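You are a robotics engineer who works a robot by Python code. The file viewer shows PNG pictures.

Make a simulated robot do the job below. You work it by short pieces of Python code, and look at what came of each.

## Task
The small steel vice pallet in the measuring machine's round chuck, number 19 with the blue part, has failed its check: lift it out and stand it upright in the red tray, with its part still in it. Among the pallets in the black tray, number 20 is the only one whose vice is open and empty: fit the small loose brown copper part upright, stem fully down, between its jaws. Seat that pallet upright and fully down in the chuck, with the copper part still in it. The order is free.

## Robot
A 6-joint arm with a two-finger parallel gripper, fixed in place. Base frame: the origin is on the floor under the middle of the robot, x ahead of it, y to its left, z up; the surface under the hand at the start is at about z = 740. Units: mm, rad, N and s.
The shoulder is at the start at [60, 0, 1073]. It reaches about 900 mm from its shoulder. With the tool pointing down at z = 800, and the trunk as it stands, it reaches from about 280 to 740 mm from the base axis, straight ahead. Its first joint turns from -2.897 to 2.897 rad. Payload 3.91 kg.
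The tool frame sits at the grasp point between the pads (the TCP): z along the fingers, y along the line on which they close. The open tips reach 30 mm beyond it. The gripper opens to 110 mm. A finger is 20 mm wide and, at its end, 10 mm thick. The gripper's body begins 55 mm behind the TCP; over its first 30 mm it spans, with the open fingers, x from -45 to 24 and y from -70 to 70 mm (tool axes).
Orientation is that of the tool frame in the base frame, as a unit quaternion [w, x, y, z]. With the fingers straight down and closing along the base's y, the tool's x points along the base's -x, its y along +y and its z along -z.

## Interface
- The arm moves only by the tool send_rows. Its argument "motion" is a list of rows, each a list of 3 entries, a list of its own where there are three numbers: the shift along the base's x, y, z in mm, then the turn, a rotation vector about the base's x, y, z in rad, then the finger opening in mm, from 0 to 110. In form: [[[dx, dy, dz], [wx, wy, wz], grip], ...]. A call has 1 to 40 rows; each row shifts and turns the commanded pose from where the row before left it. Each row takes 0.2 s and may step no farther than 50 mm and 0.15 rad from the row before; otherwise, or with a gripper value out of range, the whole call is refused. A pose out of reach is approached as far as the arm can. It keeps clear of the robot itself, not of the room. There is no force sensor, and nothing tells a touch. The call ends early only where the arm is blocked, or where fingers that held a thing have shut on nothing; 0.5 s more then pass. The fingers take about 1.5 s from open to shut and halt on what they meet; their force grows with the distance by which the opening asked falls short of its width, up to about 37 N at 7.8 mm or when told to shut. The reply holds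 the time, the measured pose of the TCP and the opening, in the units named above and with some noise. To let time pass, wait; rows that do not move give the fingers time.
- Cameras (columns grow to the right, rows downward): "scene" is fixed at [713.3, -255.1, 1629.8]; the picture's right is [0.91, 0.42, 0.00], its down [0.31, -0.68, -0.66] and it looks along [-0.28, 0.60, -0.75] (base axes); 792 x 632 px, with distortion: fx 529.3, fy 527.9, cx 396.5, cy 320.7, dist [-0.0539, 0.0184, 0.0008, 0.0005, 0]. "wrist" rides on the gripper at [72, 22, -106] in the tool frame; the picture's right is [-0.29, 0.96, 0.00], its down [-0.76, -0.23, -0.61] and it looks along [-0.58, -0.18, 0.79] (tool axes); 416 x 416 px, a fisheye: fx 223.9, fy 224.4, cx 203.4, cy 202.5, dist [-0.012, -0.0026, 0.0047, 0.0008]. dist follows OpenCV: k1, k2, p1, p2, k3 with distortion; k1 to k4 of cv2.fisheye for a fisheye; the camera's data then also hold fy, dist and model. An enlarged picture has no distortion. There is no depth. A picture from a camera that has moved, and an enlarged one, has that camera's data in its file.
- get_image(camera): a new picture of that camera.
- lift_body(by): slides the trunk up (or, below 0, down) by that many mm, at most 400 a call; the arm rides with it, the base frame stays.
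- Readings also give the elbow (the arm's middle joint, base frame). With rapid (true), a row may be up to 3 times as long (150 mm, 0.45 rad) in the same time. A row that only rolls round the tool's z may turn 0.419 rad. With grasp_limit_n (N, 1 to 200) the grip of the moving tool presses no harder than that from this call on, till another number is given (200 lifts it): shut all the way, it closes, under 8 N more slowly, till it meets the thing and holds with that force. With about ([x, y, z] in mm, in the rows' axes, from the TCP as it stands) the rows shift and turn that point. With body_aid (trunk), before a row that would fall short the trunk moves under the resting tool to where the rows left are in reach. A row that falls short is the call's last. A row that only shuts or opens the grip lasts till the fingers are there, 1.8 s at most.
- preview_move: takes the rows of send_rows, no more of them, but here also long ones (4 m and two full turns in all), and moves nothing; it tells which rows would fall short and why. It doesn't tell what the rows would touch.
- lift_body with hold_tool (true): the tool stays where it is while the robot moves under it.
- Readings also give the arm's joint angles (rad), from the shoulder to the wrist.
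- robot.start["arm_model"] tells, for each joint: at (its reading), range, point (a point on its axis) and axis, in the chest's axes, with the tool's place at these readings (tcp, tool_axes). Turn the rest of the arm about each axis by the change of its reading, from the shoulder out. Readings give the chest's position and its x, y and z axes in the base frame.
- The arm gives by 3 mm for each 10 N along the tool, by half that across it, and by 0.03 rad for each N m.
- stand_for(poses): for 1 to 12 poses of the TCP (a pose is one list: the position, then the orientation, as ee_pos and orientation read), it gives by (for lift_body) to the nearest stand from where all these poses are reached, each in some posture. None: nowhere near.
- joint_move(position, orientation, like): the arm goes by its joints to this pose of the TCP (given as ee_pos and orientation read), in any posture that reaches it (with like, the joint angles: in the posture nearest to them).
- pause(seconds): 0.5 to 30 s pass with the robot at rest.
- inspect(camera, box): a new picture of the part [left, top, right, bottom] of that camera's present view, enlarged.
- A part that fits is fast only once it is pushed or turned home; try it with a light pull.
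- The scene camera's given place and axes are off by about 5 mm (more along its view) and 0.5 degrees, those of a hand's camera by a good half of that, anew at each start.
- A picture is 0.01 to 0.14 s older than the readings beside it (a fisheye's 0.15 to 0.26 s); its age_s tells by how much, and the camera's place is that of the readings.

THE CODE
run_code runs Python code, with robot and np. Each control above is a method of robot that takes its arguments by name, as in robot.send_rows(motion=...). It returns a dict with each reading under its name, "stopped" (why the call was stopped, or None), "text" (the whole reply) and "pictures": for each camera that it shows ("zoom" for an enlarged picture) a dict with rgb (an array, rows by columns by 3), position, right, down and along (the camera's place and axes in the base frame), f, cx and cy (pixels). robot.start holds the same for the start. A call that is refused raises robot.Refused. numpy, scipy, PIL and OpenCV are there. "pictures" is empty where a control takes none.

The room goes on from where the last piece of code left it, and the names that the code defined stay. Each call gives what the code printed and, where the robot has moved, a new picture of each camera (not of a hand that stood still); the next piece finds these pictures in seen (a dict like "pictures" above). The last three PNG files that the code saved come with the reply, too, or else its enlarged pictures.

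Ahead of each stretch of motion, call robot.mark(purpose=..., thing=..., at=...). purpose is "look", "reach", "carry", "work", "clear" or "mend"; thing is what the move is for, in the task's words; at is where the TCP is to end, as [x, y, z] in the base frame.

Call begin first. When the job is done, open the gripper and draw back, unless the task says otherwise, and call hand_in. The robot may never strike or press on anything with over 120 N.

Request:
begin()

```text
The code runs in /workdir/runs/start0.
clock: 0.0
ee_pos: [469.2, 153.9, 1118.3]
orientation: [0.0, 0.0, 1.0, 0.0]
opening: 110.3
joint angles: [-0.358, 0.398, 0.0, 1.374, 0.0, 1.372, 0.358]
elbow: [164.2, 41.3, 1419.2]
trunk travel left (down, up): [-513.0, 77.0]
chest position: [0.6, 2.1, 1074.6]
chest axes: [[1.0, 0.0004, -0.0006], [-0.0004, 1.0, -0.0008], [0.0006, 0.0008, 1.0]]
at 0 s; pictures: scene, wrist
```

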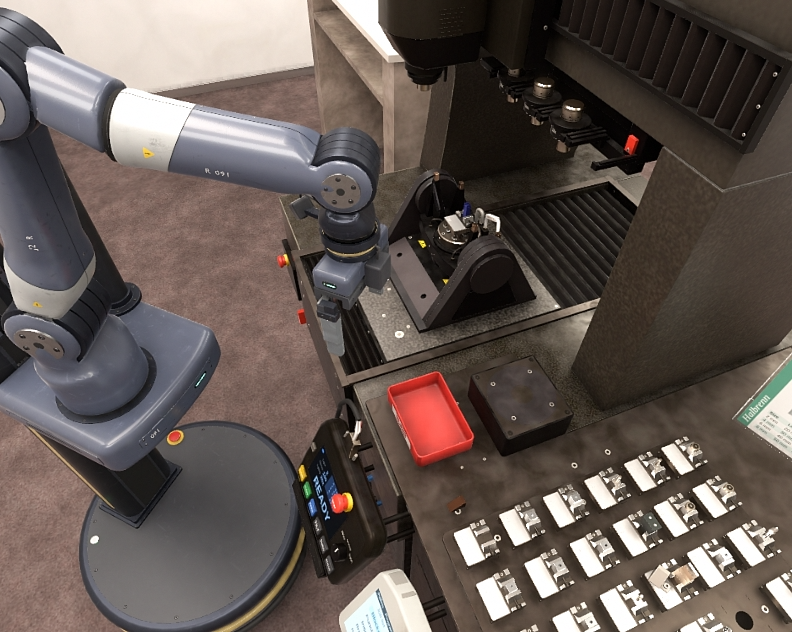

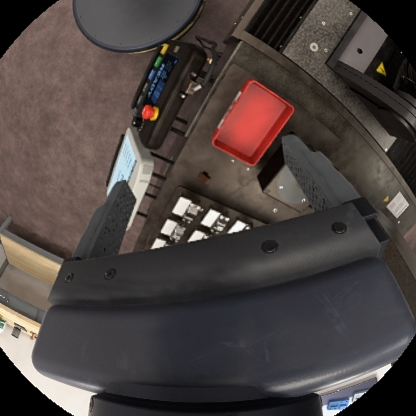

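```python
print(robot.start.keys())
print(robot.start['arm_model'])
for k,v in robot.start['pictures'].items():
    print(k,{a:b for a,b in v.items() if a!='rgb'})
from PIL import Image
Z={}
def zoom(name,cam,box):
    r=robot.inspect(camera=cam,box=box)
    p=r['pictures']['zoom']
    Z[name]=p
    Image.fromarray(p['rgb']).save(name+'.png')
    print(name,p['rgb'].shape,{a:b for a,b in p.items() if a!='rgb'})
    return p
zoom('chuck','scene',[410,170,530,290])
zoom('copper','scene',[425,475,545,595])
zoom('tray','scene',[440,400,792,632])
```

```text
dict_keys(['stopped', 'text', 'clock', 'ee_pos', 'orientation', 'opening', 'joint angles', 'elbow', 'trunk travel left (down, up)', 'chest position', 'chest axes', 'pictures', 'arm_model'])
{'at': [-0.35797, 0.39724, 0.0, 1.37323, 0.0, 1.37113, 0.35744], 'range': [[-2.86234, 2.86234], [-1.46608, 2.05949], [0.0, 0.0], [0.03491, 2.6529], [-2.86234, 2.86234], [-2.00713, 2.00713], [-3.00197, 3.00197]], 'point': [[59.5, -0.7, -165.4], [59.4, -0.8, 0.2], [98.9, 13.9, 100.9], [165.2, 38.5, 347.6], [258.3, 73.4, 296.9], [468.1, 151.9, 251.8], [468.1, 152.0, 181.8]], 'axis': [[0.0006, 0.0008, -1.0], [-0.3504, 0.9366, 0.0005], [0.0, 0.0, 0.0], [-0.3504, 0.9366, 0.0005], [0.9181, 0.3435, -0.1976], [-0.3504, 0.9366, 0.0005], [0.0006, 0.0007, -1.0]], 'slides': [False, False, False, False, False, False, False], 'tcp': [468.2, 152.1, 46.8], 'tool_axes': [[-1.0, -0.0005, -0.0006], [-0.0005, 1.0, 0.0007], [0.0006, 0.0007, -1.0]]}
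scene {'position': array([ 713.3, -255.1, 1629.8]), 'right': array([0.9095, 0.4156, 0.    ]), 'down': array([ 0.3109, -0.6804, -0.6636]), 'along': array([-0.2758,  0.6036, -0.7481]), 'f': 529.3, 'cx': 396.5, 'cy': 320.7, 'fy': 527.9, 'dist': array([-0.0539,  0.0184,  0.0008,  0.0005,  0.    ]), 'model': 'radial', 'age_s': 0.025}
wrist {'position': array([ 398.4,  176.1, 1226.5]), 'right': array([ 2.891e-01,  9.573e-01, -7.000e-04]), 'down': array([ 0.7602, -0.2291,  0.608 ]), 'along': array([ 0.5819, -0.1764, -0.7939]), 'f': 223.9, 'cx': 203.4, 'cy': 202.5, 'fy': 224.4, 'dist': array([-0.012 , -0.0026,  0.0047,  0.0008]), 'model': 'fisheye', 'age_s': 0.25}
chuck (632, 792, 3) {'position': array([ 713.3, -255.1, 1629.8]), 'right': array([0.9095, 0.4156, 0.    ]), 'down': array([ 0.3109, -0.6804, -0.6636]), 'along': array([-0.2758,  0.6036, -0.7481]), 'f': 2753.6, 'cx': 10.8, 'cy': 792.5, 'age_s': 0.025}
copper (632, 792, 3) {'position': array([ 713.3, -255.1, 1629.8]), 'right': array([0.9095, 0.4156, 0.    ]), 'down': array([ 0.3109, -0.6804, -0.6636]), 'along': array([-0.2758,  0.6036, -0.7481]), 'f': 2698.9, 'cx': -61.6, 'cy': -792.1, 'age_s': 0.025}
tray (632, 792, 3) {'position': array([ 713.3, -255.1, 1629.8]), 'right': array([0.9095, 0.4156, 0.    ]), 'down': array([ 0.3109, -0.6804, -0.6636]), 'along': array([-0.2758,  0.6036, -0.7481]), 'f': 1147.8, 'cx': -94.5, 'cy': -96.6, 'age_s': 0.025}
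at 0 s; pictures: chuck.png, copper.png, tray.png
```

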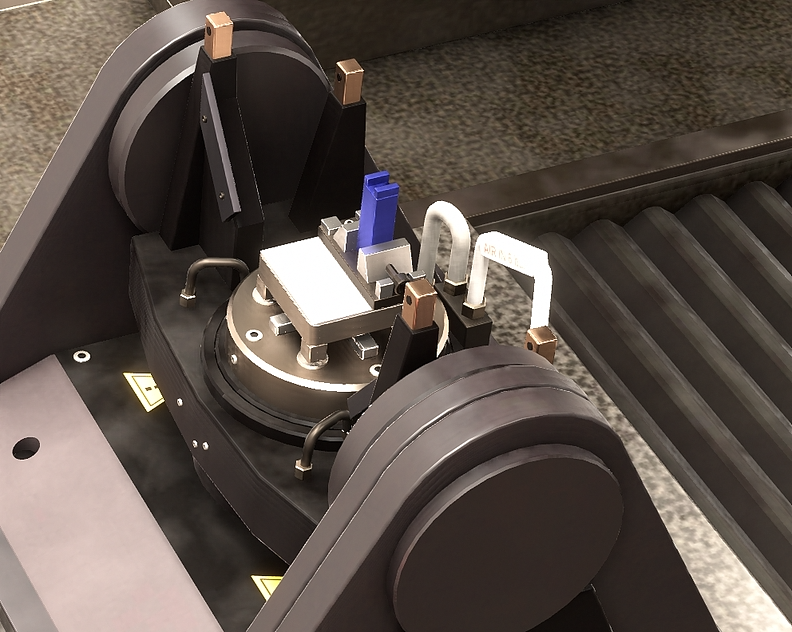

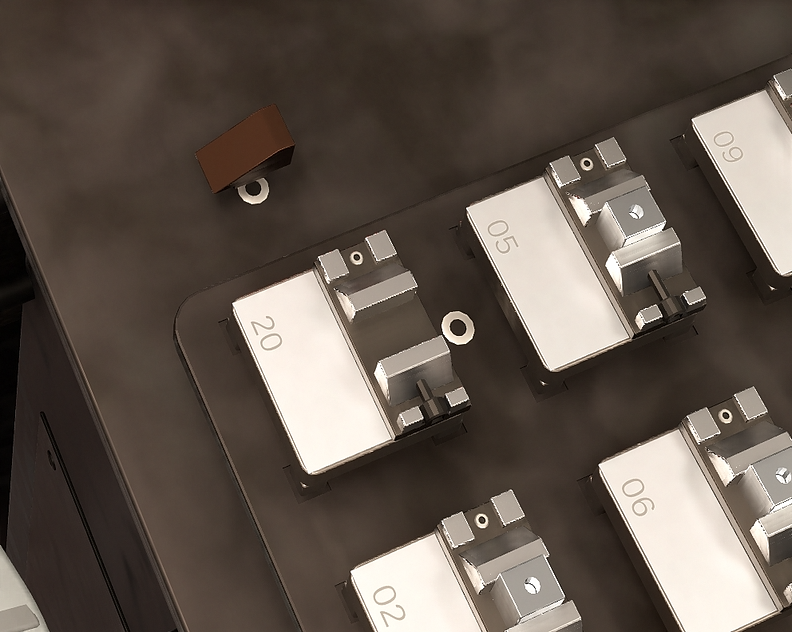

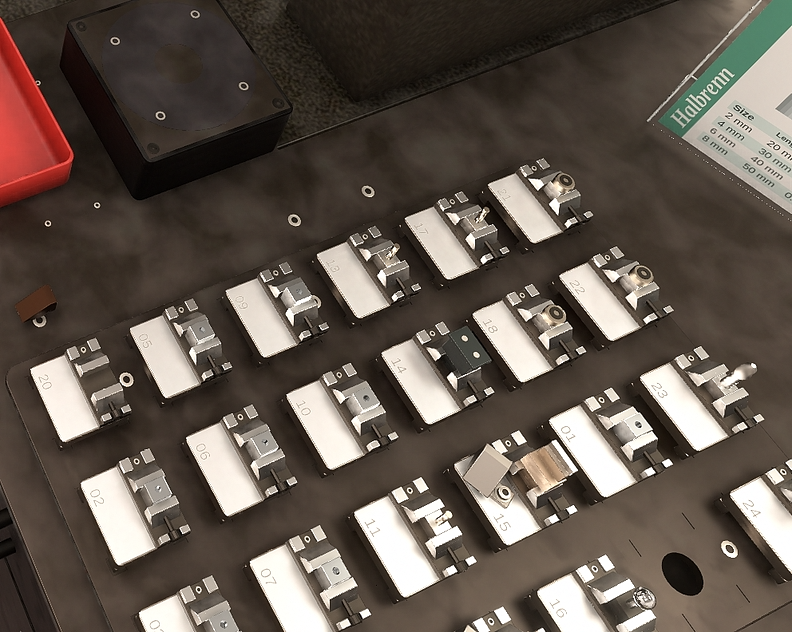

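```python
zoom('copper2','scene',[437,488,477,520])
zoom('p20','scene',[445,512,515,572])
zoom('wr1','wrist',[160,160,240,240])
```

```text
copper2 (632, 792, 3) {'position': array([ 713.3, -255.1, 1629.8]), 'right': array([0.9095, 0.4156, 0.    ]), 'down': array([ 0.3109, -0.6804, -0.6636]), 'along': array([-0.2758,  0.6036, -0.7481]), 'f': 7966.1, 'cx': -520.0, 'cy': -2467.4, 'age_s': 0.025}
p20 (632, 792, 3) {'position': array([ 713.3, -255.1, 1629.8]), 'right': array([0.9095, 0.4156, 0.    ]), 'down': array([ 0.3109, -0.6804, -0.6636]), 'along': array([-0.2758,  0.6036, -0.7481]), 'f': 5386.9, 'cx': -462.8, 'cy': -1964.5, 'age_s': 0.025}
wr1 (416, 416, 3) {'position': array([ 398.4,  176.1, 1226.5]), 'right': array([ 2.891e-01,  9.573e-01, -7.000e-04]), 'down': array([ 0.7602, -0.2291,  0.608 ]), 'along': array([ 0.5819, -0.1764, -0.7939]), 'f': 1136.7, 'cx': 225.6, 'cy': 221.3, 'age_s': 0.25}
at 0 s; pictures: copper2.png, p20.png, wr1.png
```

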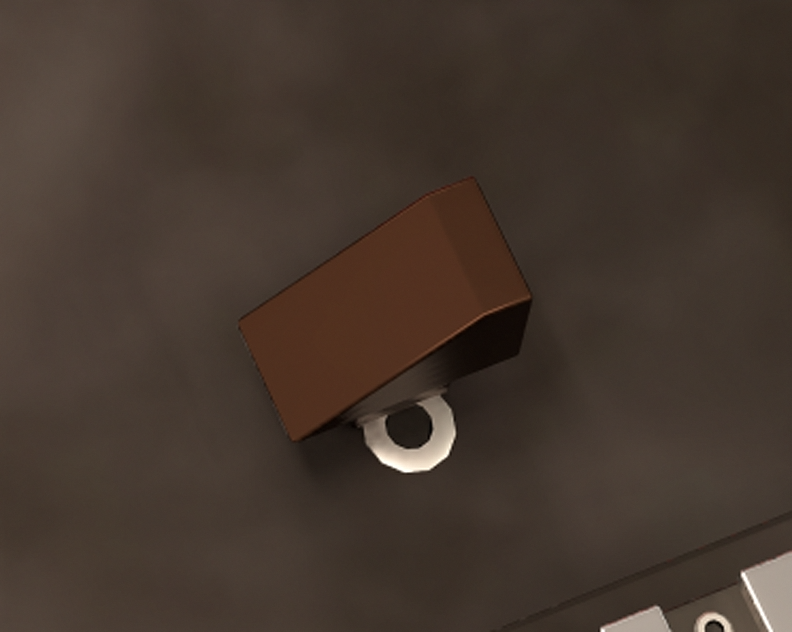

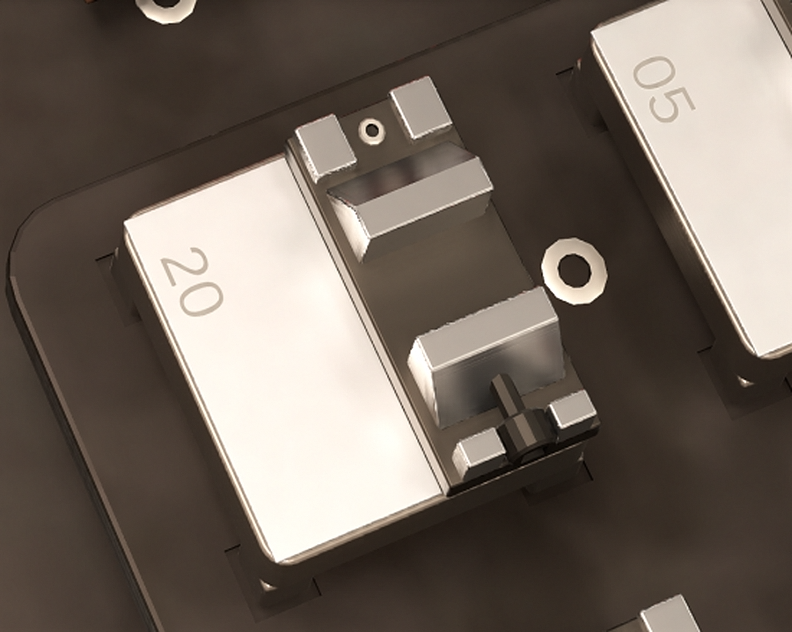

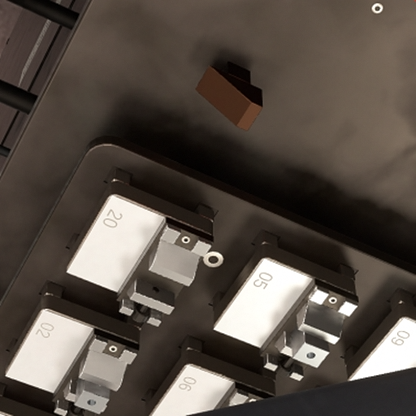

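```python
zoom('chuck2','scene',[432,198,492,252])
zoom('mach','scene',[340,0,700,340])
zoom('red','scene',[370,360,510,480])
```

```text
chuck2 (632, 792, 3) {'position': array([ 713.3, -255.1, 1629.8]), 'right': array([0.9095, 0.4156, 0.    ]), 'down': array([ 0.3109, -0.6804, -0.6636]), 'along': array([-0.2758,  0.6036, -0.7481]), 'f': 6123.0, 'cx': -364.6, 'cy': 1430.4, 'age_s': 0.025}
mach (632, 792, 3) {'position': array([ 713.3, -255.1, 1629.8]), 'right': array([0.9095, 0.4156, 0.    ]), 'down': array([ 0.3109, -0.6804, -0.6636]), 'along': array([-0.2758,  0.6036, -0.7481]), 'f': 952.2, 'cx': 166.4, 'cy': 597.1, 'age_s': 0.025}
red (632, 792, 3) {'position': array([ 713.3, -255.1, 1629.8]), 'right': array([0.9095, 0.4156, 0.    ]), 'down': array([ 0.3109, -0.6804, -0.6636]), 'along': array([-0.2758,  0.6036, -0.7481]), 'f': 2759.4, 'cx': 167.8, 'cy': -205.4, 'age_s': 0.025}
at 0 s; pictures: chuck2.png, mach.png, red.png
```

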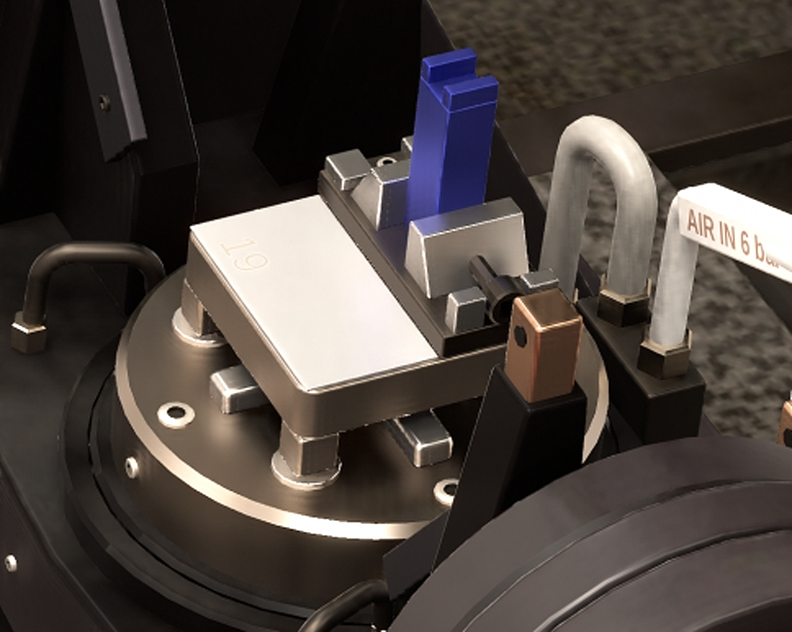

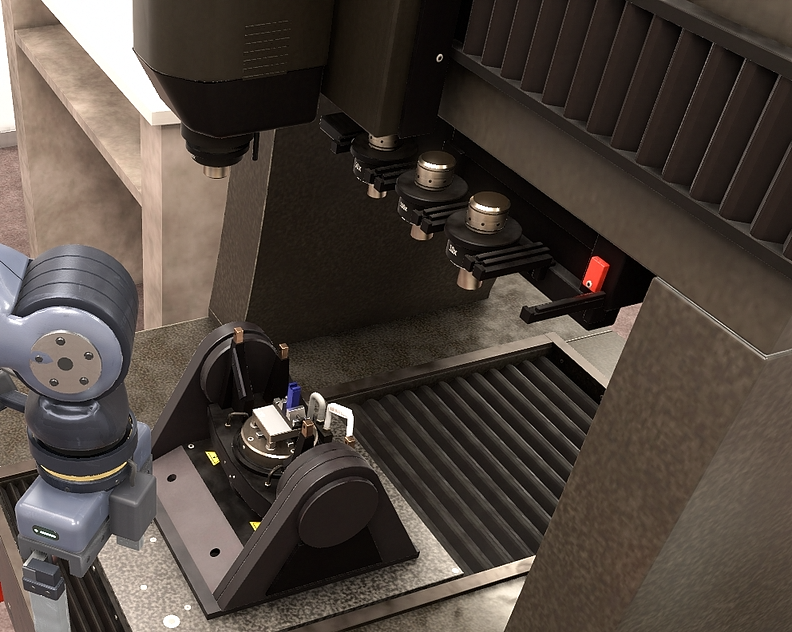

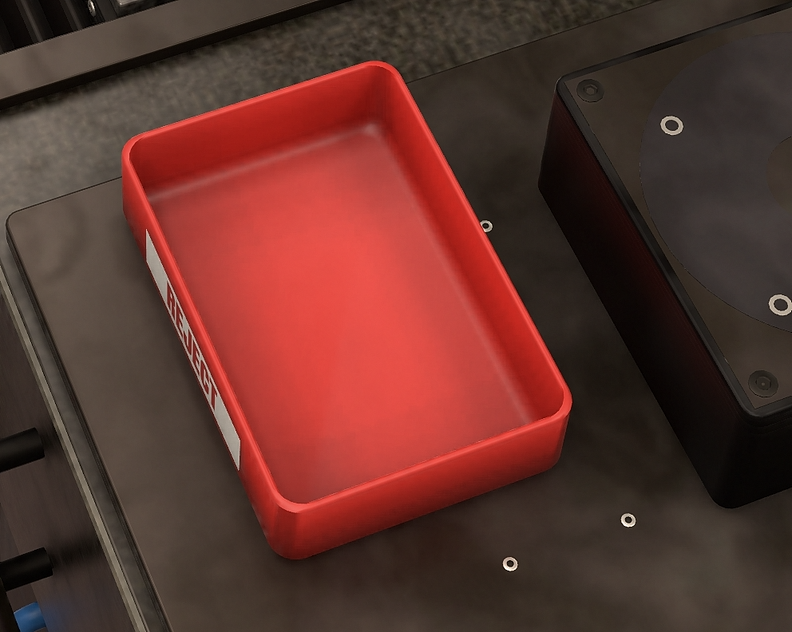

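```python
import cv2
def up(name,s=2):
    im=Image.fromarray(Z[name]['rgb']); im=im.resize((im.width*s,im.height*s),Image.BICUBIC); im.save(name+'.png')
zoom('wr_cu','wrist',[192,163,218,189]); up('wr_cu')
zoom('wr_p20','wrist',[165,185,210,230]); up('wr_p20')
zoom('wr_red','wrist',[205,72,305,182]); up('wr_red')
```

```text
wr_cu (416, 416, 3) {'position': array([ 398.4,  176.1, 1226.5]), 'right': array([ 2.891e-01,  9.573e-01, -7.000e-04]), 'down': array([ 0.7602, -0.2291,  0.608 ]), 'along': array([ 0.5819, -0.1764, -0.7939]), 'f': 1551.9, 'cx': 196.5, 'cy': 392.7, 'age_s': 0.25}
wr_p20 (416, 416, 3) {'position': array([ 398.4,  176.1, 1226.5]), 'right': array([ 2.891e-01,  9.573e-01, -7.000e-04]), 'down': array([ 0.7602, -0.2291,  0.608 ]), 'along': array([ 0.5819, -0.1764, -0.7939]), 'f': 1551.9, 'cx': 319.9, 'cy': 172.1, 'age_s': 0.25}
wr_red (416, 416, 3) {'position': array([ 398.4,  176.1, 1226.5]), 'right': array([ 2.891e-01,  9.573e-01, -7.000e-04]), 'down': array([ 0.7602, -0.2291,  0.608 ]), 'along': array([ 0.5819, -0.1764, -0.7939]), 'f': 657.9, 'cx': 19.7, 'cy': 476.0, 'age_s': 0.25}
at 0 s; pictures: wr_cu.png, wr_p20.png, wr_red.png
```

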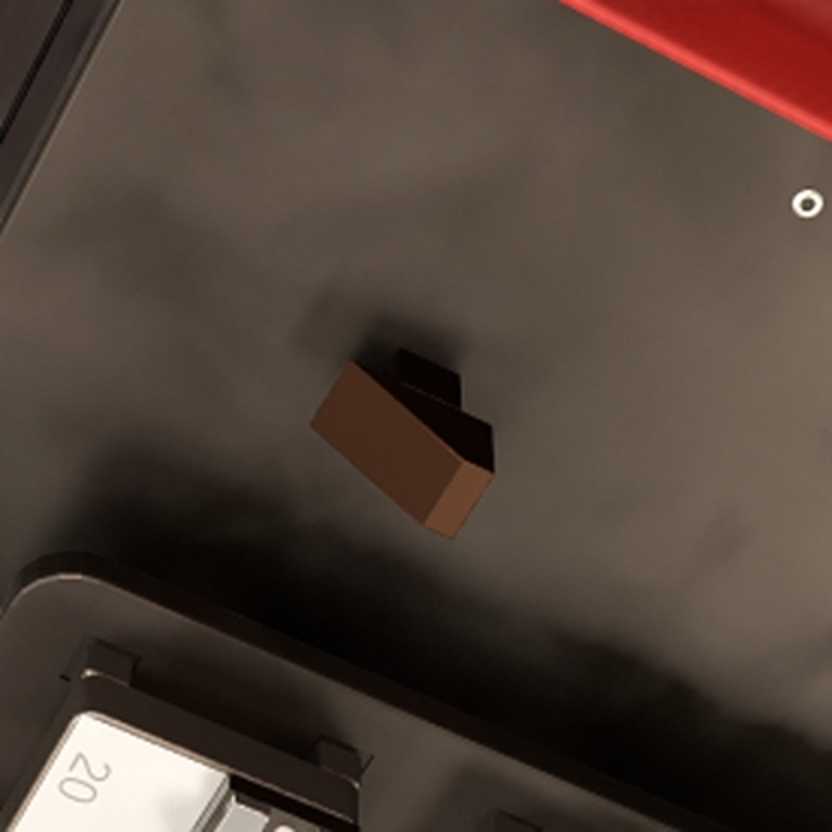

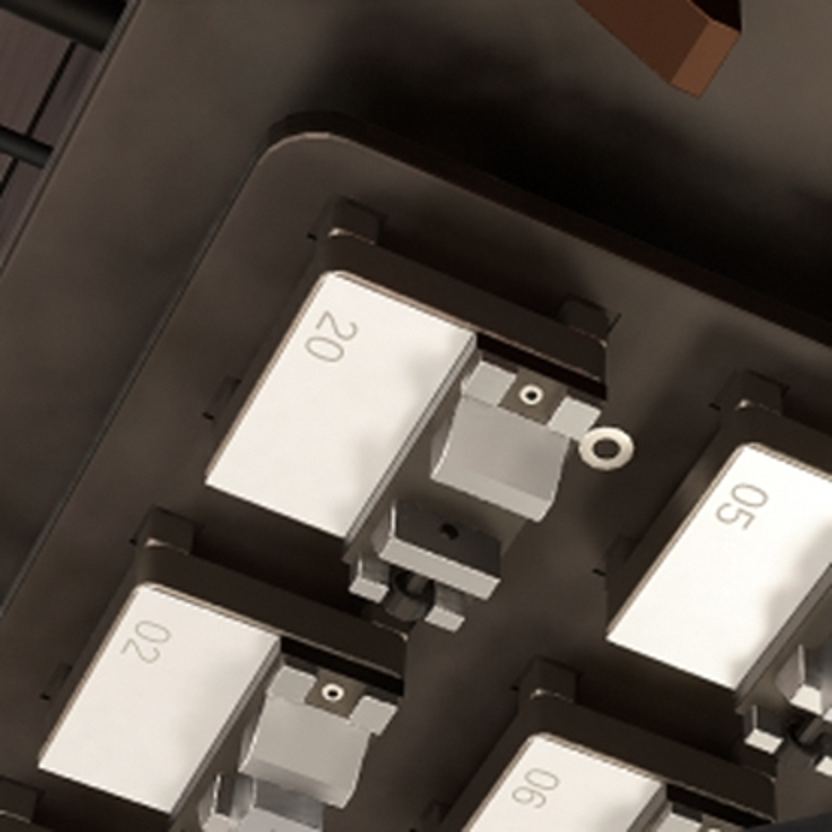

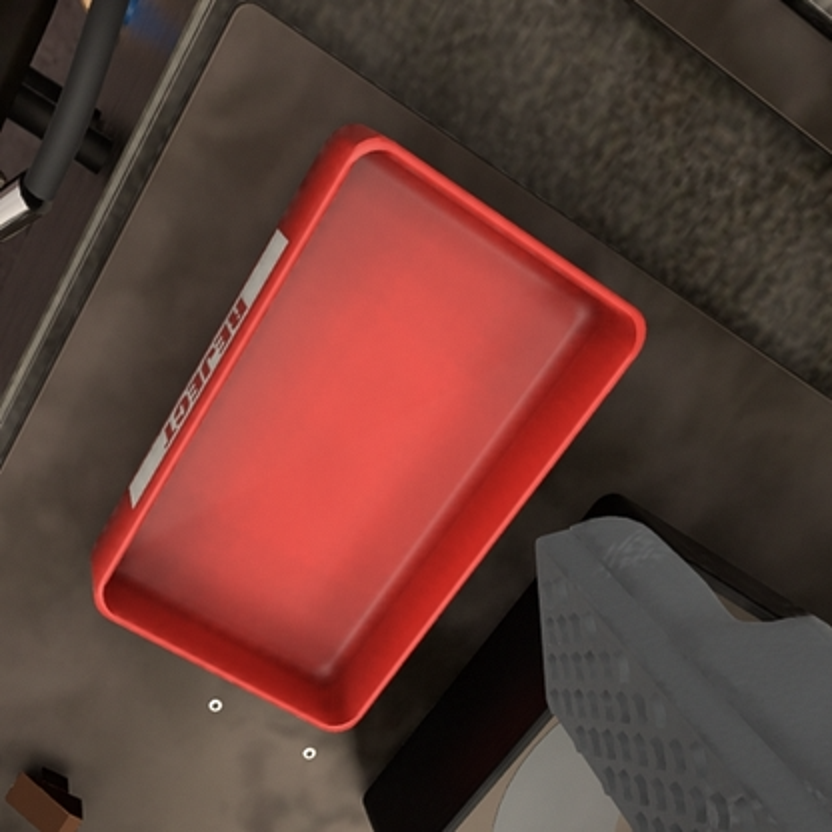

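```python
np.set_printoptions(precision=2,suppress=True,linewidth=150)
def ray(p,uv,s=1):
    if isinstance(p,str): p=Z[p]
    u=(uv[0]+.5)/s-.5; v=(uv[1]+.5)/s-.5
    if 'model' in p:
        K=np.array([[p['f'],0,p['cx']],[0,p['fy'],p['cy']],[0,0,1.]])
        pt=np.array([[[u,v]]],float)
        if p['model']=='fisheye': x,y=cv2.fisheye.undistortPoints(pt,K,p['dist'])[0,0]
        else: x,y=cv2.undistortPoints(pt,K,p['dist'])[0,0]
    else:
        x=(u-p['cx'])/p['f']; y=(v-p['cy'])/p['f']
    d=p['right']*x+p['down']*y+p['along']
    return np.array(p['position'],float),d/np.linalg.norm(d)
def tri(*rays):
    A=np.zeros((3,3));b=np.zeros(3)
    for o,d in rays:
        M=np.eye(3)-np.outer(d,d);A+=M;b+=M@o
    X=np.linalg.solve(A,b)
    return X,[round(float(np.linalg.norm(np.cross(X-o,d))),2) for o,d in rays]
def onz(r,z):
    o,d=r; return o+d*(z-o[2])/d[2]
C0={'wA':(('red',(510,564),1),('wr_red',(215,705),2)),
'wB':(('red',(628.5,520),1),('wr_red',(309,753),2)),
'wBig':(('p20',(574,271),1),('wr_p20',(606,448),2)),
'screw':(('p20',(371.5,131),1),('wr_p20',(531,395),2)),
'pl1':(('p20',(127,222),1),('wr_p20',(331,270),2)),
'pl2':(('p20',(274,561),1),('wr_p20',(207,482),2)),
'pl3':(('p20',(441,494),1),('wr_p20',(342,537),2)),
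'pl4':(('p20',(284,157),1),('wr_p20',(474,333),2)),
'cu1':(('copper2',(240,322),1),('wr_cu',(353,362),2)),
'cu2':(('copper2',(294,441),1),('wr_cu',(311,424),2)),
'cu3':(('copper2',(474,177),1),('wr_cu',(493,472),2)),
'cu4':(('copper2',(531,296),1),('wr_cu',(452,538),2)),
'cu5':(('copper2',(427,196),1),('wr_cu',(464,459),2)),
'cu6':(('copper2',(484,315),1),('wr_cu',(424,525),2)),
'jawA1':(('p20',(367,238),1),('wr_p20',(433,479),2)),
'jawA2':(('p20',(493,187),1),('wr_p20',(541,521),2)),
'jawB1':(('p20',(418,337),1),('wr_p20',(391,535),2)),
'jawB2':(('p20',(545,286),1),('wr_p20',(500,579),2)),
'jawB3':(('p20',(432,369),1),('wr_p20',(379,556),2)),
'jawB4':(('p20',(558,318),1),('wr_p20',(487,598),2)),
'red1':(('red',(127,138),1),('wr_red',(367,140),2)),
'red2':(('red',(388,62),1),('wr_red',(645,322),2)),
'red3':(('red',(571,412),1),('wr_red',(343,730),2)),
'red4':(('red',(286,511),1),('wr_red',(98,610),2)),
}
for k,v in C0.items():
    print(k,*tri(*[ray(*a) for a in v]))
```

```text
wA [641.69 174.3  765.98] [1.64, 1.64]
wB [672.8  205.61 766.38] [1.84, 1.84]
wBig [735.03  69.49 797.51] [2.0, 2.0]
screw [700.94  67.03 822.38] [1.78, 1.78]
pl1 [671.95  41.9  815.39] [1.94, 1.94]
pl2 [707.74   5.84 816.08] [1.8, 1.8]
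pl3 [726.38  24.07 816.26] [2.1, 2.1]
pl4 [690.19  60.37 816.36] [1.76, 1.76]
cu1 [642.69  96.17 776.82] [1.34, 1.34]
cu2 [652.42  86.11 776.58] [1.72, 1.72]
cu3 [661.06 115.06 792.  ] [1.78, 1.78]
cu4 [671.18 105.07 792.33] [1.71, 1.71]
cu5 [657.22 111.09 791.94] [1.64, 1.64]
cu6 [667.37 101.21 792.16] [1.56, 1.56]
jawA1 [705.64  48.43 832.1 ] [1.47, 1.47]
jawA2 [719.89  62.86 831.92] [1.73, 1.73]
jawB1 [716.32  37.86 831.47] [2.18, 2.18]
jawB2 [730.85  52.3  831.58] [2.08, 2.08]
jawB3 [719.65  34.41 831.95] [2.02, 2.02]
jawB4 [734.    48.78 831.83] [1.94, 1.94]
red1 [465.13 249.53 810.19] [1.56, 1.56]
red2 [536.37 323.56 803.26] [2.0, 2.0]
red3 [645.03 216.19 802.65] [1.19, 1.19]
red4 [573.6  143.12 805.88] [0.1, 0.1]
at 0 s; pictures: none, as the robot has not moved
```

```python
pts=[(190,228),(304,390),(439,357),(319,196)]
for z in range(860,960,10):
    P=np.array([onz(ray('chuck2',p),z) for p in pts])
    print(z,P.mean(0),[round(np.linalg.norm(P[i]-P[(i+1)%4]),1) for i in range(4)], np.degrees(np.arctan2(*(P[1]-P[0])[[1,0]])),np.degrees(np.arctan2(*(P[2]-P[1])[[1,0]])))
for z in range(1000,1400,50): print(z,onz(ray('mach',(216,175)),z))
zoom('wr_tr','wrist',[290,0,416,140]); up('wr_tr')
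zoom('trun','scene',[380,160,545,340])
zoom('grip','scene',[280,180,420,370])
```

```text
860 [426.08 701.3  860.  ] [np.float64(55.4), np.float64(29.5), np.float64(55.9), np.float64(29.0)] -44.906158459112156 45.0804092556155
870 [429.82 688.88 870.  ] [np.float64(54.7), np.float64(29.1), np.float64(55.1), np.float64(28.7)] -44.90615845911218 45.08040925561554
880 [433.55 676.45 880.  ] [np.float64(54.0), np.float64(28.7), np.float64(54.4), np.float64(28.3)] -44.90615845911207 45.08040925561542
890 [437.28 664.03 890.  ] [np.float64(53.3), np.float64(28.3), np.float64(53.7), np.float64(27.9)] -44.906158459112184 45.08040925561562
900 [441.01 651.6  900.  ] [np.float64(52.5), np.float64(28.0), np.float64(53.0), np.float64(27.5)] -44.90615845911225 45.08040925561591
910 [444.74 639.18 910.  ] [np.float64(51.8), np.float64(27.6), np.float64(52.2), np.float64(27.2)] -44.90615845911205 45.08040925561545
920 [448.47 626.76 920.  ] [np.float64(51.1), np.float64(27.2), np.float64(51.5), np.float64(26.8)] -44.9061584591122 45.08040925561549
930 [452.2  614.33 930.  ] [np.float64(50.4), np.float64(26.8), np.float64(50.8), np.float64(26.4)] -44.90615845911223 45.08040925561561
940 [455.93 601.91 940.  ] [np.float64(49.7), np.float64(26.4), np.float64(50.1), np.float64(26.0)] -44.906158459112156 45.08040925561566
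950 [459.66 589.48 950.  ] [np.float64(48.9), np.float64(26.0), np.float64(49.3), np.float64(25.6)] -44.906158459112184 45.08040925561544
1000 [ 205.16 1030.86 1000.  ]
1050 [ 245.51  928.76 1050.  ]
1100 [ 285.85  826.67 1100.  ]
1150 [ 326.19  724.58 1150.  ]
1200 [ 366.53  622.49 1200.  ]
1250 [ 406.87  520.39 1250.  ]
1300 [ 447.21  418.3  1300.  ]
1350 [ 487.55  316.21 1350.  ]
wr_tr (416, 416, 3) {'position': array([ 398.4,  176.1, 1226.5]), 'right': array([ 0.29,  0.96, -0.  ]), 'down': array([ 0.76, -0.23,  0.61]), 'along': array([ 0.58, -0.18, -0.79]), 'f': 225.9, 'cx': -68.5, 'cy': 484.1, 'age_s': 0.25}
trun (632, 792, 3) {'position': array([ 713.3, -255.1, 1629.8]), 'right': array([0.91, 0.42, 0.  ]), 'down': array([ 0.31, -0.68, -0.66]), 'along': array([-0.28,  0.6 , -0.75]), 'f': 1838.3, 'cx': 164.6, 'cy': 565.0, 'age_s': 0.025}
grip (632, 792, 3) {'position': array([ 713.3, -255.1, 1629.8]), 'right': array([0.91, 0.42, 0.  ]), 'down': array([ 0.31, -0.68, -0.66]), 'along': array([-0.28,  0.6 , -0.75]), 'f': 1746.3, 'cx': 550.5, 'cy': 468.7, 'age_s': 0.025}
at 0 s; pictures: wr_tr.png, trun.png, grip.png
```

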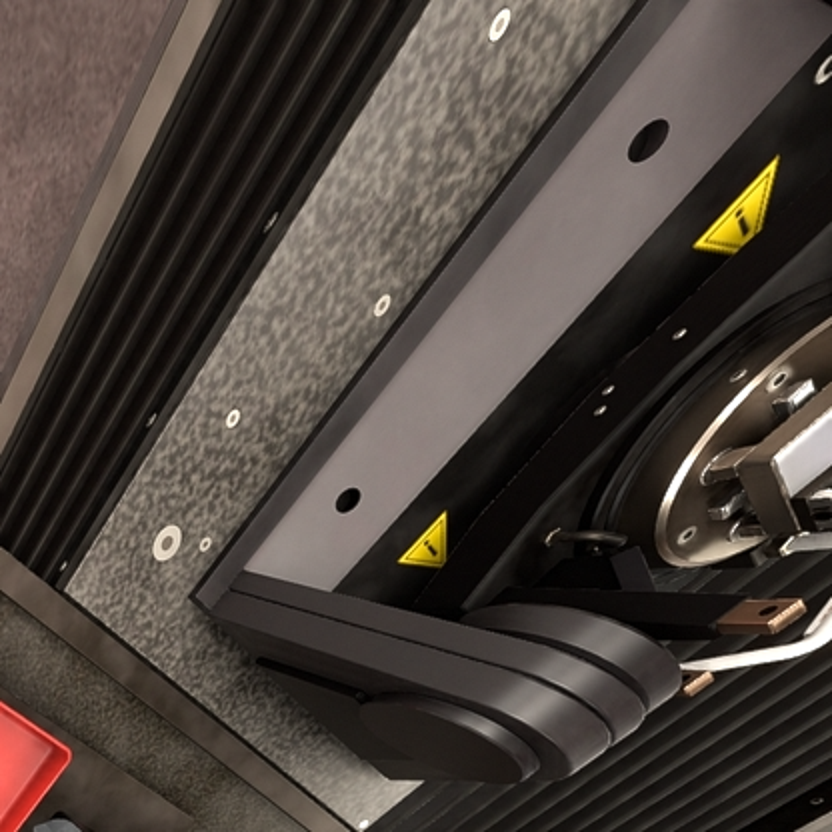

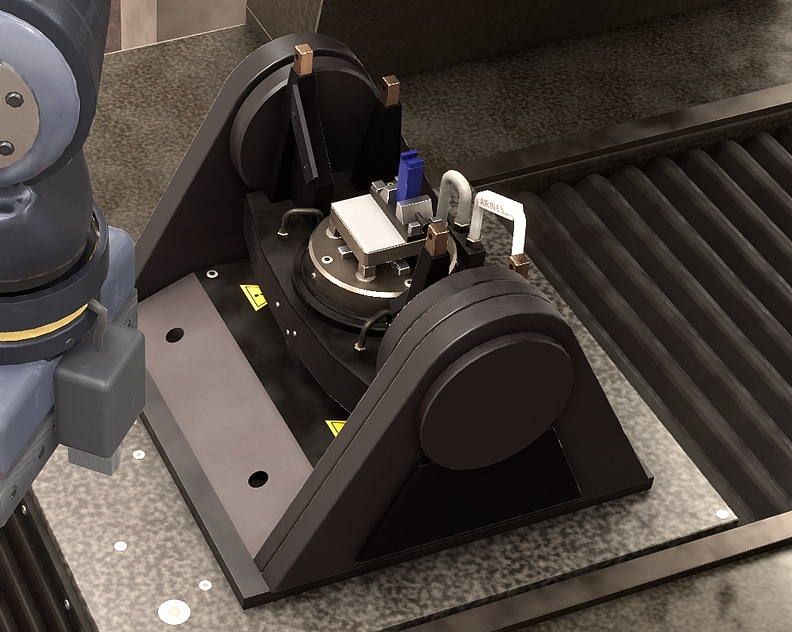

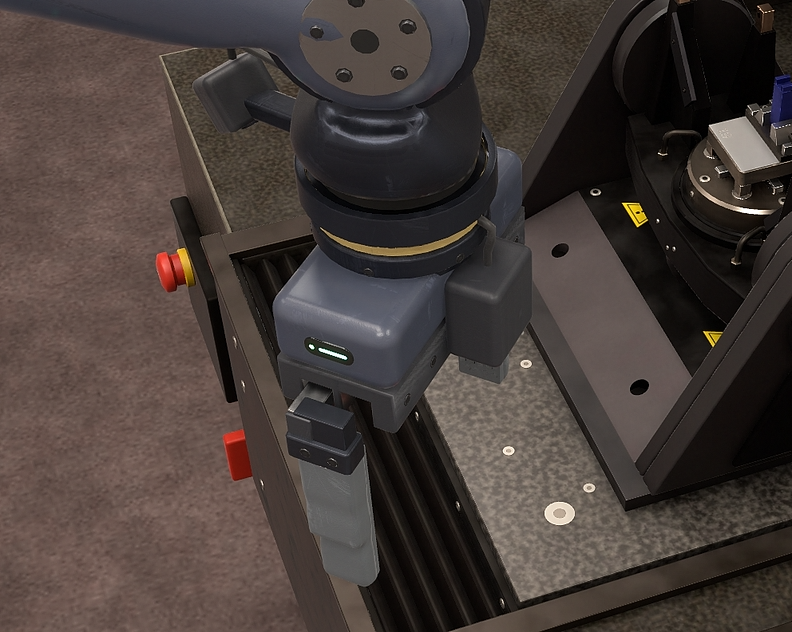

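```python
C1={'holeL':(('trun',(175,335),1),('wr_tr',(648,141),2)),
'holeR':(('trun',(259,479),1),('wr_tr',(347.5,500),2)),
'gBig':(('trun',(174.5,611.5),1),('wr_tr',(167,542),2)),
'gS':(('trun',(205.5,585),1),('wr_tr',(205,544.5),2)),
'g2':(('trun',(121,546.5),1),('wr_tr',(233,419),2)),
'g3':(('trun',(139,454.5),1),('wr_tr',(382,305.5),2)),
'g4':(('trun',(722,513.5),1),('wr_tr',(364,824),2)),
'chS1':(('chuck2',(176,413),1),('wr_tr',(779,380),2)),
'chS2':(('chuck2',(451,491),1),('wr_tr',(686,536),2)),
'chSide':(('chuck2',(131,467),1),('wr_tr',(738,375),2)),
'pl2':(('chuck2',(304,390),1),('wr_tr',(772,460),2)),
'postR':(('chuck2',(546,309),1),('wr_tr',(787,617),2)),
'postRhole':(('chuck2',(520,335),1),('wr_tr',(767,611),2)),
'postRb':(('trun',(519,259),1),('wr_tr',(702,685),2)),
}
U=np.array([1,1,0])/2**.5; V=np.array([1,-1,0])/2**.5
def uvz(X): X=np.asarray(X); return np.array([X@U,X@V,X[...,2]]).T
def xyz(u,v,z): return U*u+V*v+np.array([0,0,z])
for k,v in C1.items():
    X,e=tri(*[ray(*a) for a in v]); print(k,X,uvz(X),e)
for k,v in C0.items():
    X,e=tri(*[ray(*a) for a in v]); print(k,uvz(X),e)
```

```text
holeL [330.39 598.1  806.25] [ 656.54 -189.3   806.25] [1.78, 1.78]
holeR [430.01 506.03 796.44] [661.88 -53.75 796.44] [1.68, 1.68]
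gBig [418.19 403.47 772.72] [581.    10.41 772.72] [0.95, 0.95]
gS [427.53 429.27 774.74] [605.85  -1.23 774.74] [0.92, 0.92]
g2 [367.22 436.2  776.11] [568.1  -48.77 776.11] [0.22, 0.22]
g3 [345.33 508.84 781.64] [ 603.99 -115.62  781.64] [0.79, 0.79]
g4 [702.86 620.67 771.85] [935.87  58.12 771.85] [3.31, 3.31]
chS1 [434.   595.81 906.3 ] [ 728.19 -114.42  906.3 ] [2.36, 2.36]
chS2 [487.33 596.93 905.1 ] [766.69 -77.49 905.1 ] [2.56, 2.56]
chSide [427.88 590.21 895.66] [ 719.9  -114.79  895.66] [2.35, 2.35]
pl2 [460.67 587.06 926.63] [740.86 -89.37 926.63] [2.63, 2.63]
postR [510.46 557.01 982.65] [754.81 -32.91 982.65] [2.46, 2.46]
postRhole [507.36 554.01 978.16] [750.5  -32.99 978.16] [2.57, 2.57]
postRb [551.21 594.41 947.08] [810.08 -30.55 947.08] [2.42, 2.42]
wA [576.99 330.5  765.98] [1.64, 1.64]
wB [621.13 330.35 766.38] [1.84, 1.84]
wBig [568.88 470.61 797.51] [2.0, 2.0]
screw [543.04 448.24 822.38] [1.78, 1.78]
pl1 [504.77 445.51 815.39] [1.94, 1.94]
pl2 [504.57 496.32 816.08] [1.8, 1.8]
pl3 [530.65 496.61 816.26] [2.1, 2.1]
pl4 [530.72 445.35 816.36] [1.76, 1.76]
cu1 [522.45 386.45 776.82] [1.34, 1.34]
cu2 [522.22 400.44 776.58] [1.72, 1.72]
cu3 [548.8  386.08 792.  ] [1.78, 1.78]
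cu4 [548.89 400.31 792.33] [1.71, 1.71]
cu5 [543.28 386.17 791.94] [1.64, 1.64]
cu6 [543.47 400.34 792.16] [1.56, 1.56]
jawA1 [533.21 464.72 832.1 ] [1.47, 1.47]
jawA2 [553.49 464.59 831.92] [1.73, 1.73]
jawB1 [533.29 479.74 831.47] [2.18, 2.18]
jawB2 [553.77 479.81 831.58] [2.08, 2.08]
jawB3 [533.2  484.53 831.95] [2.02, 2.02]
jawB4 [553.51 484.52 831.83] [1.94, 1.94]
red1 [505.35 152.45 810.19] [1.56, 1.56]
red2 [608.06 150.47 803.26] [2.0, 2.0]
red3 [608.97 303.24 802.65] [1.19, 1.19]
red4 [506.8  304.39 805.88] [0.1, 0.1]
at 0 s; pictures: none, as the robot has not moved
```

```python
zoom('fL','wrist',[60,170,160,270]); up('fL')
zoom('fR','wrist',[265,120,365,220]); up('fR')
zoom('fS','scene',[300,290,370,365])
S=robot.start['pictures']['scene']
for n,p,z in [('pillar fl',(570,372),760),('pillar fr',(594,412),760),('lpillar',(421,170),760)]:
    print(n,uvz(onz(ray(S,p),z)))
def onu(r,u):
    o,d=r; return o+d*(u-o@U)/(d@U)
def onv(r,v):
    o,d=r; return o+d*(v-o@V)/(d@V)
for u in (650,700,750,800,850,900,950): print(u,uvz(onu(ray('mach',(216,175)),u)),uvz(onu(ray('mach',(440,120)),u)),uvz(onu(ray('mach',(658,278)),u)),uvz(onu(ray('mach',(468,287)),u)))
for p in [(401,349),(460,374)]: print('stem',uvz(onz(ray('wr_cu',p,2),766)))
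for p in [(357,427),(450,393)]: print('stem',uvz(onz(ray('copper2',p),766)))
print('washer',uvz(onz(ray('copper2',(409,427)),766.5)))
print('02',uvz(onz(ray('wr_p20',(147,585),2),816)))
```

```text
fL (416, 416, 3) {'position': array([ 398.4,  176.1, 1226.5]), 'right': array([ 0.29,  0.96, -0.  ]), 'down': array([ 0.76, -0.23,  0.61]), 'along': array([ 0.58, -0.18, -0.79]), 'f': 712.5, 'cx': 556.1, 'cy': 138.3, 'age_s': 0.25}
fR (416, 416, 3) {'position': array([ 398.4,  176.1, 1226.5]), 'right': array([ 0.29,  0.96, -0.  ]), 'down': array([ 0.76, -0.23,  0.61]), 'along': array([ 0.58, -0.18, -0.79]), 'f': 626.2, 'cx': -177.6, 'cy': 328.7, 'age_s': 0.25}
fS (632, 792, 3) {'position': array([ 713.3, -255.1, 1629.8]), 'right': array([0.91, 0.42, 0.  ]), 'down': array([ 0.31, -0.68, -0.66]), 'along': array([-0.28,  0.6 , -0.75]), 'f': 4440.5, 'cx': 912.9, 'cy': 259.1, 'age_s': 0.025}
pillar fl [875.16 215.79 760.  ]
pillar fr [866.45 313.8  760.  ]
lpillar [ 870.33 -573.43  760.  ]
650 [ 650.    -67.19 1256.5 ] [ 650.    234.55 1415.4 ] [ 650.    410.18 1416.39] [ 650.    291.91 1347.18]
700 [ 700.   -182.51 1199.24] [ 700.    165.5  1382.51] [ 700.    368.06 1383.66] [ 700.    231.66 1303.84]
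750 [ 750.   -297.84 1141.99] [ 750.     96.45 1349.63] [ 750.    325.95 1350.93] [ 750.    171.41 1260.49]
800 [ 800.   -413.17 1084.73] [ 800.     27.4  1316.75] [ 800.    283.84 1318.2 ] [ 800.    111.16 1217.15]
850 [ 850.   -528.5  1027.48] [ 850.    -41.65 1283.86] [ 850.    241.72 1285.47] [ 850.    50.9 1173.8]
900 [ 900.   -643.83  970.23] [ 900.   -110.7  1250.98] [ 900.    199.61 1252.74] [ 900.     -9.35 1130.46]
950 [ 950.   -759.16  912.97] [ 950.   -179.75 1218.1 ] [ 950.    157.49 1220.01] [ 950.    -69.6  1087.11]
stem [529.8  385.79 766.  ]
stem [540.91 385.3  766.  ]
stem [533.58 397.74 766.  ]
stem [544.74 397.86 766.  ]
washer [538.8  399.89 766.5 ]
02 [502.84 523.02 816.  ]
at 0 s; pictures: fL.png, fR.png, fS.png
```

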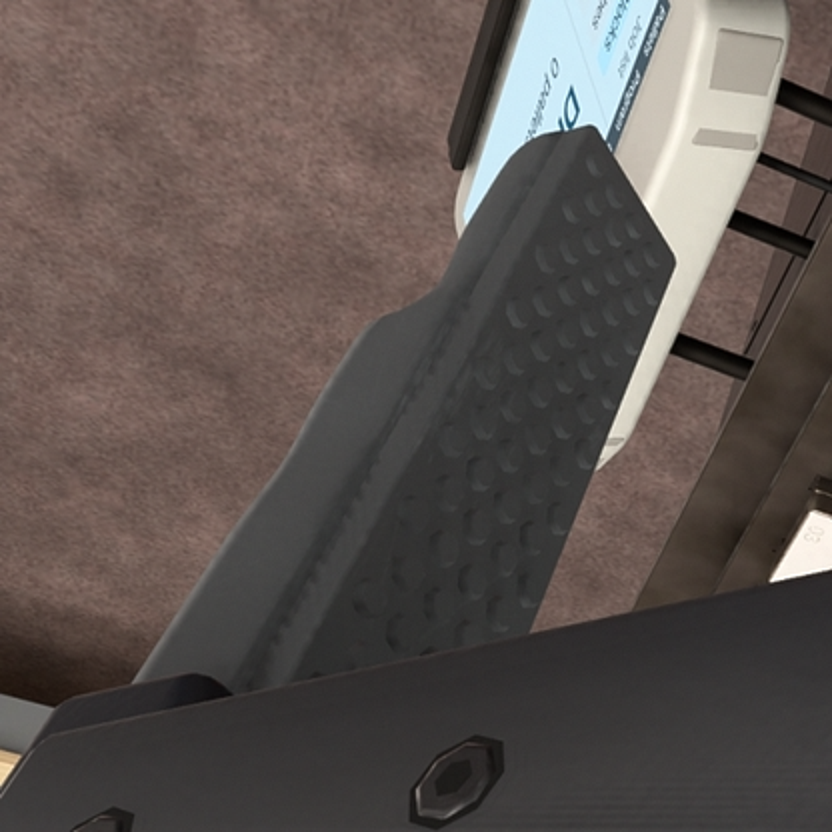

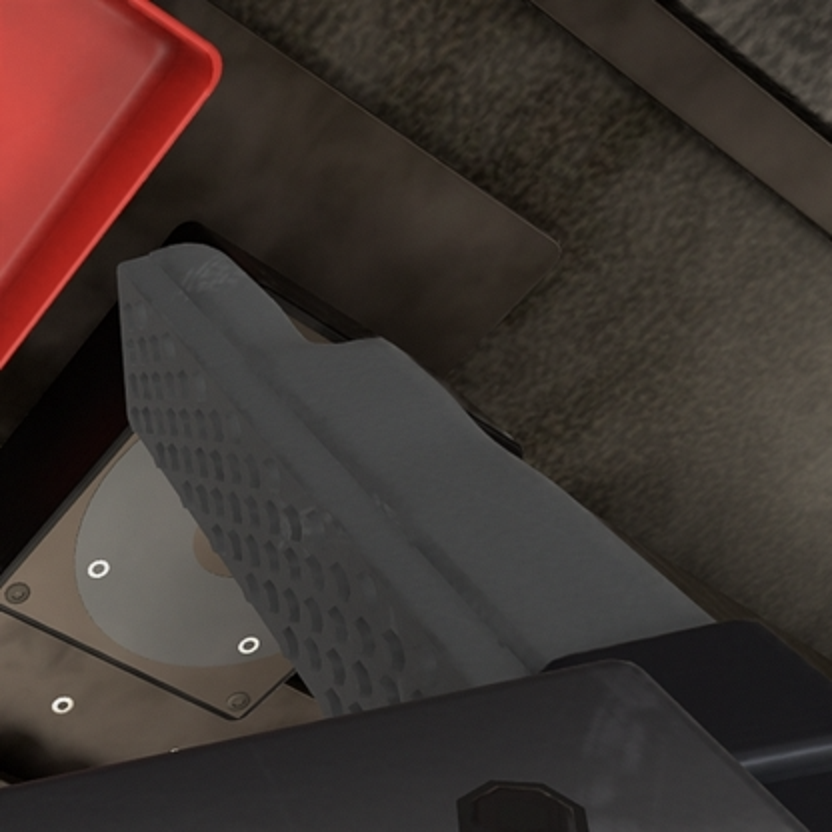

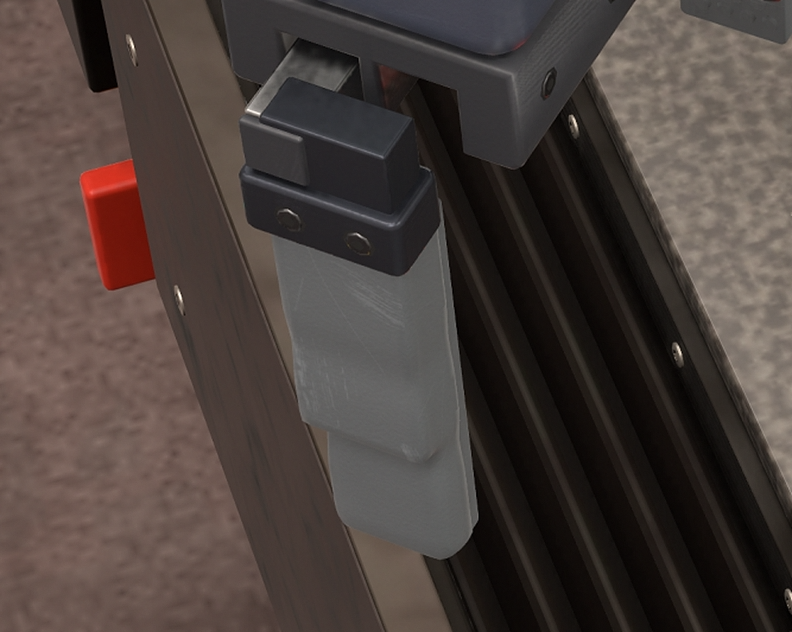

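```python
for i in range(4):
    r=robot.get_image(camera='wrist'); p=r['pictures']['wrist']
    print(r['text'].replace('\n',' | ')[:300]); print(p['position'],p['right'].tolist(),p['along'].tolist())
zoom('penS','scene',[280,390,440,590])
zoom('penW','wrist',[115,30,230,160]); up('penW')
zoom('head','scene',[360,0,560,160])
```

```text
taken
[ 398.4  176.1 1226.5] [0.2891, 0.9573, -0.0007] [0.5819, -0.1764, -0.7939]
taken
[ 398.4  176.1 1226.5] [0.2891, 0.9573, -0.0007] [0.5819, -0.1764, -0.7939]
taken
[ 398.4  176.1 1226.5] [0.2891, 0.9573, -0.0007] [0.5819, -0.1764, -0.7939]
taken
[ 398.4  176.1 1226.5] [0.2891, 0.9573, -0.0007] [0.5819, -0.1764, -0.7939]
penS (632, 792, 3) {'position': array([ 713.3, -255.1, 1629.8]), 'right': array([0.91, 0.42, 0.  ]), 'down': array([ 0.31, -0.68, -0.66]), 'along': array([-0.28,  0.6 , -0.75]), 'f': 1637.6, 'cx': 510.9, 'cy': -215.2, 'age_s': 0.025}
penW (416, 416, 3) {'position': array([ 398.4,  176.1, 1226.5]), 'right': array([ 0.29,  0.96, -0.  ]), 'down': array([ 0.76, -0.23,  0.61]), 'along': array([ 0.58, -0.18, -0.79]), 'f': 481.3, 'cx': 301.9, 'cy': 508.6, 'age_s': 0.25}
head (632, 792, 3) {'position': array([ 713.3, -255.1, 1629.8]), 'right': array([0.91, 0.42, 0.  ]), 'down': array([ 0.31, -0.68, -0.66]), 'along': array([-0.28,  0.6 , -0.75]), 'f': 2003.6, 'cx': 150.2, 'cy': 1245.9, 'age_s': 0.025}
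at 0 s; pictures: penS.png, penW.png, head.png
```

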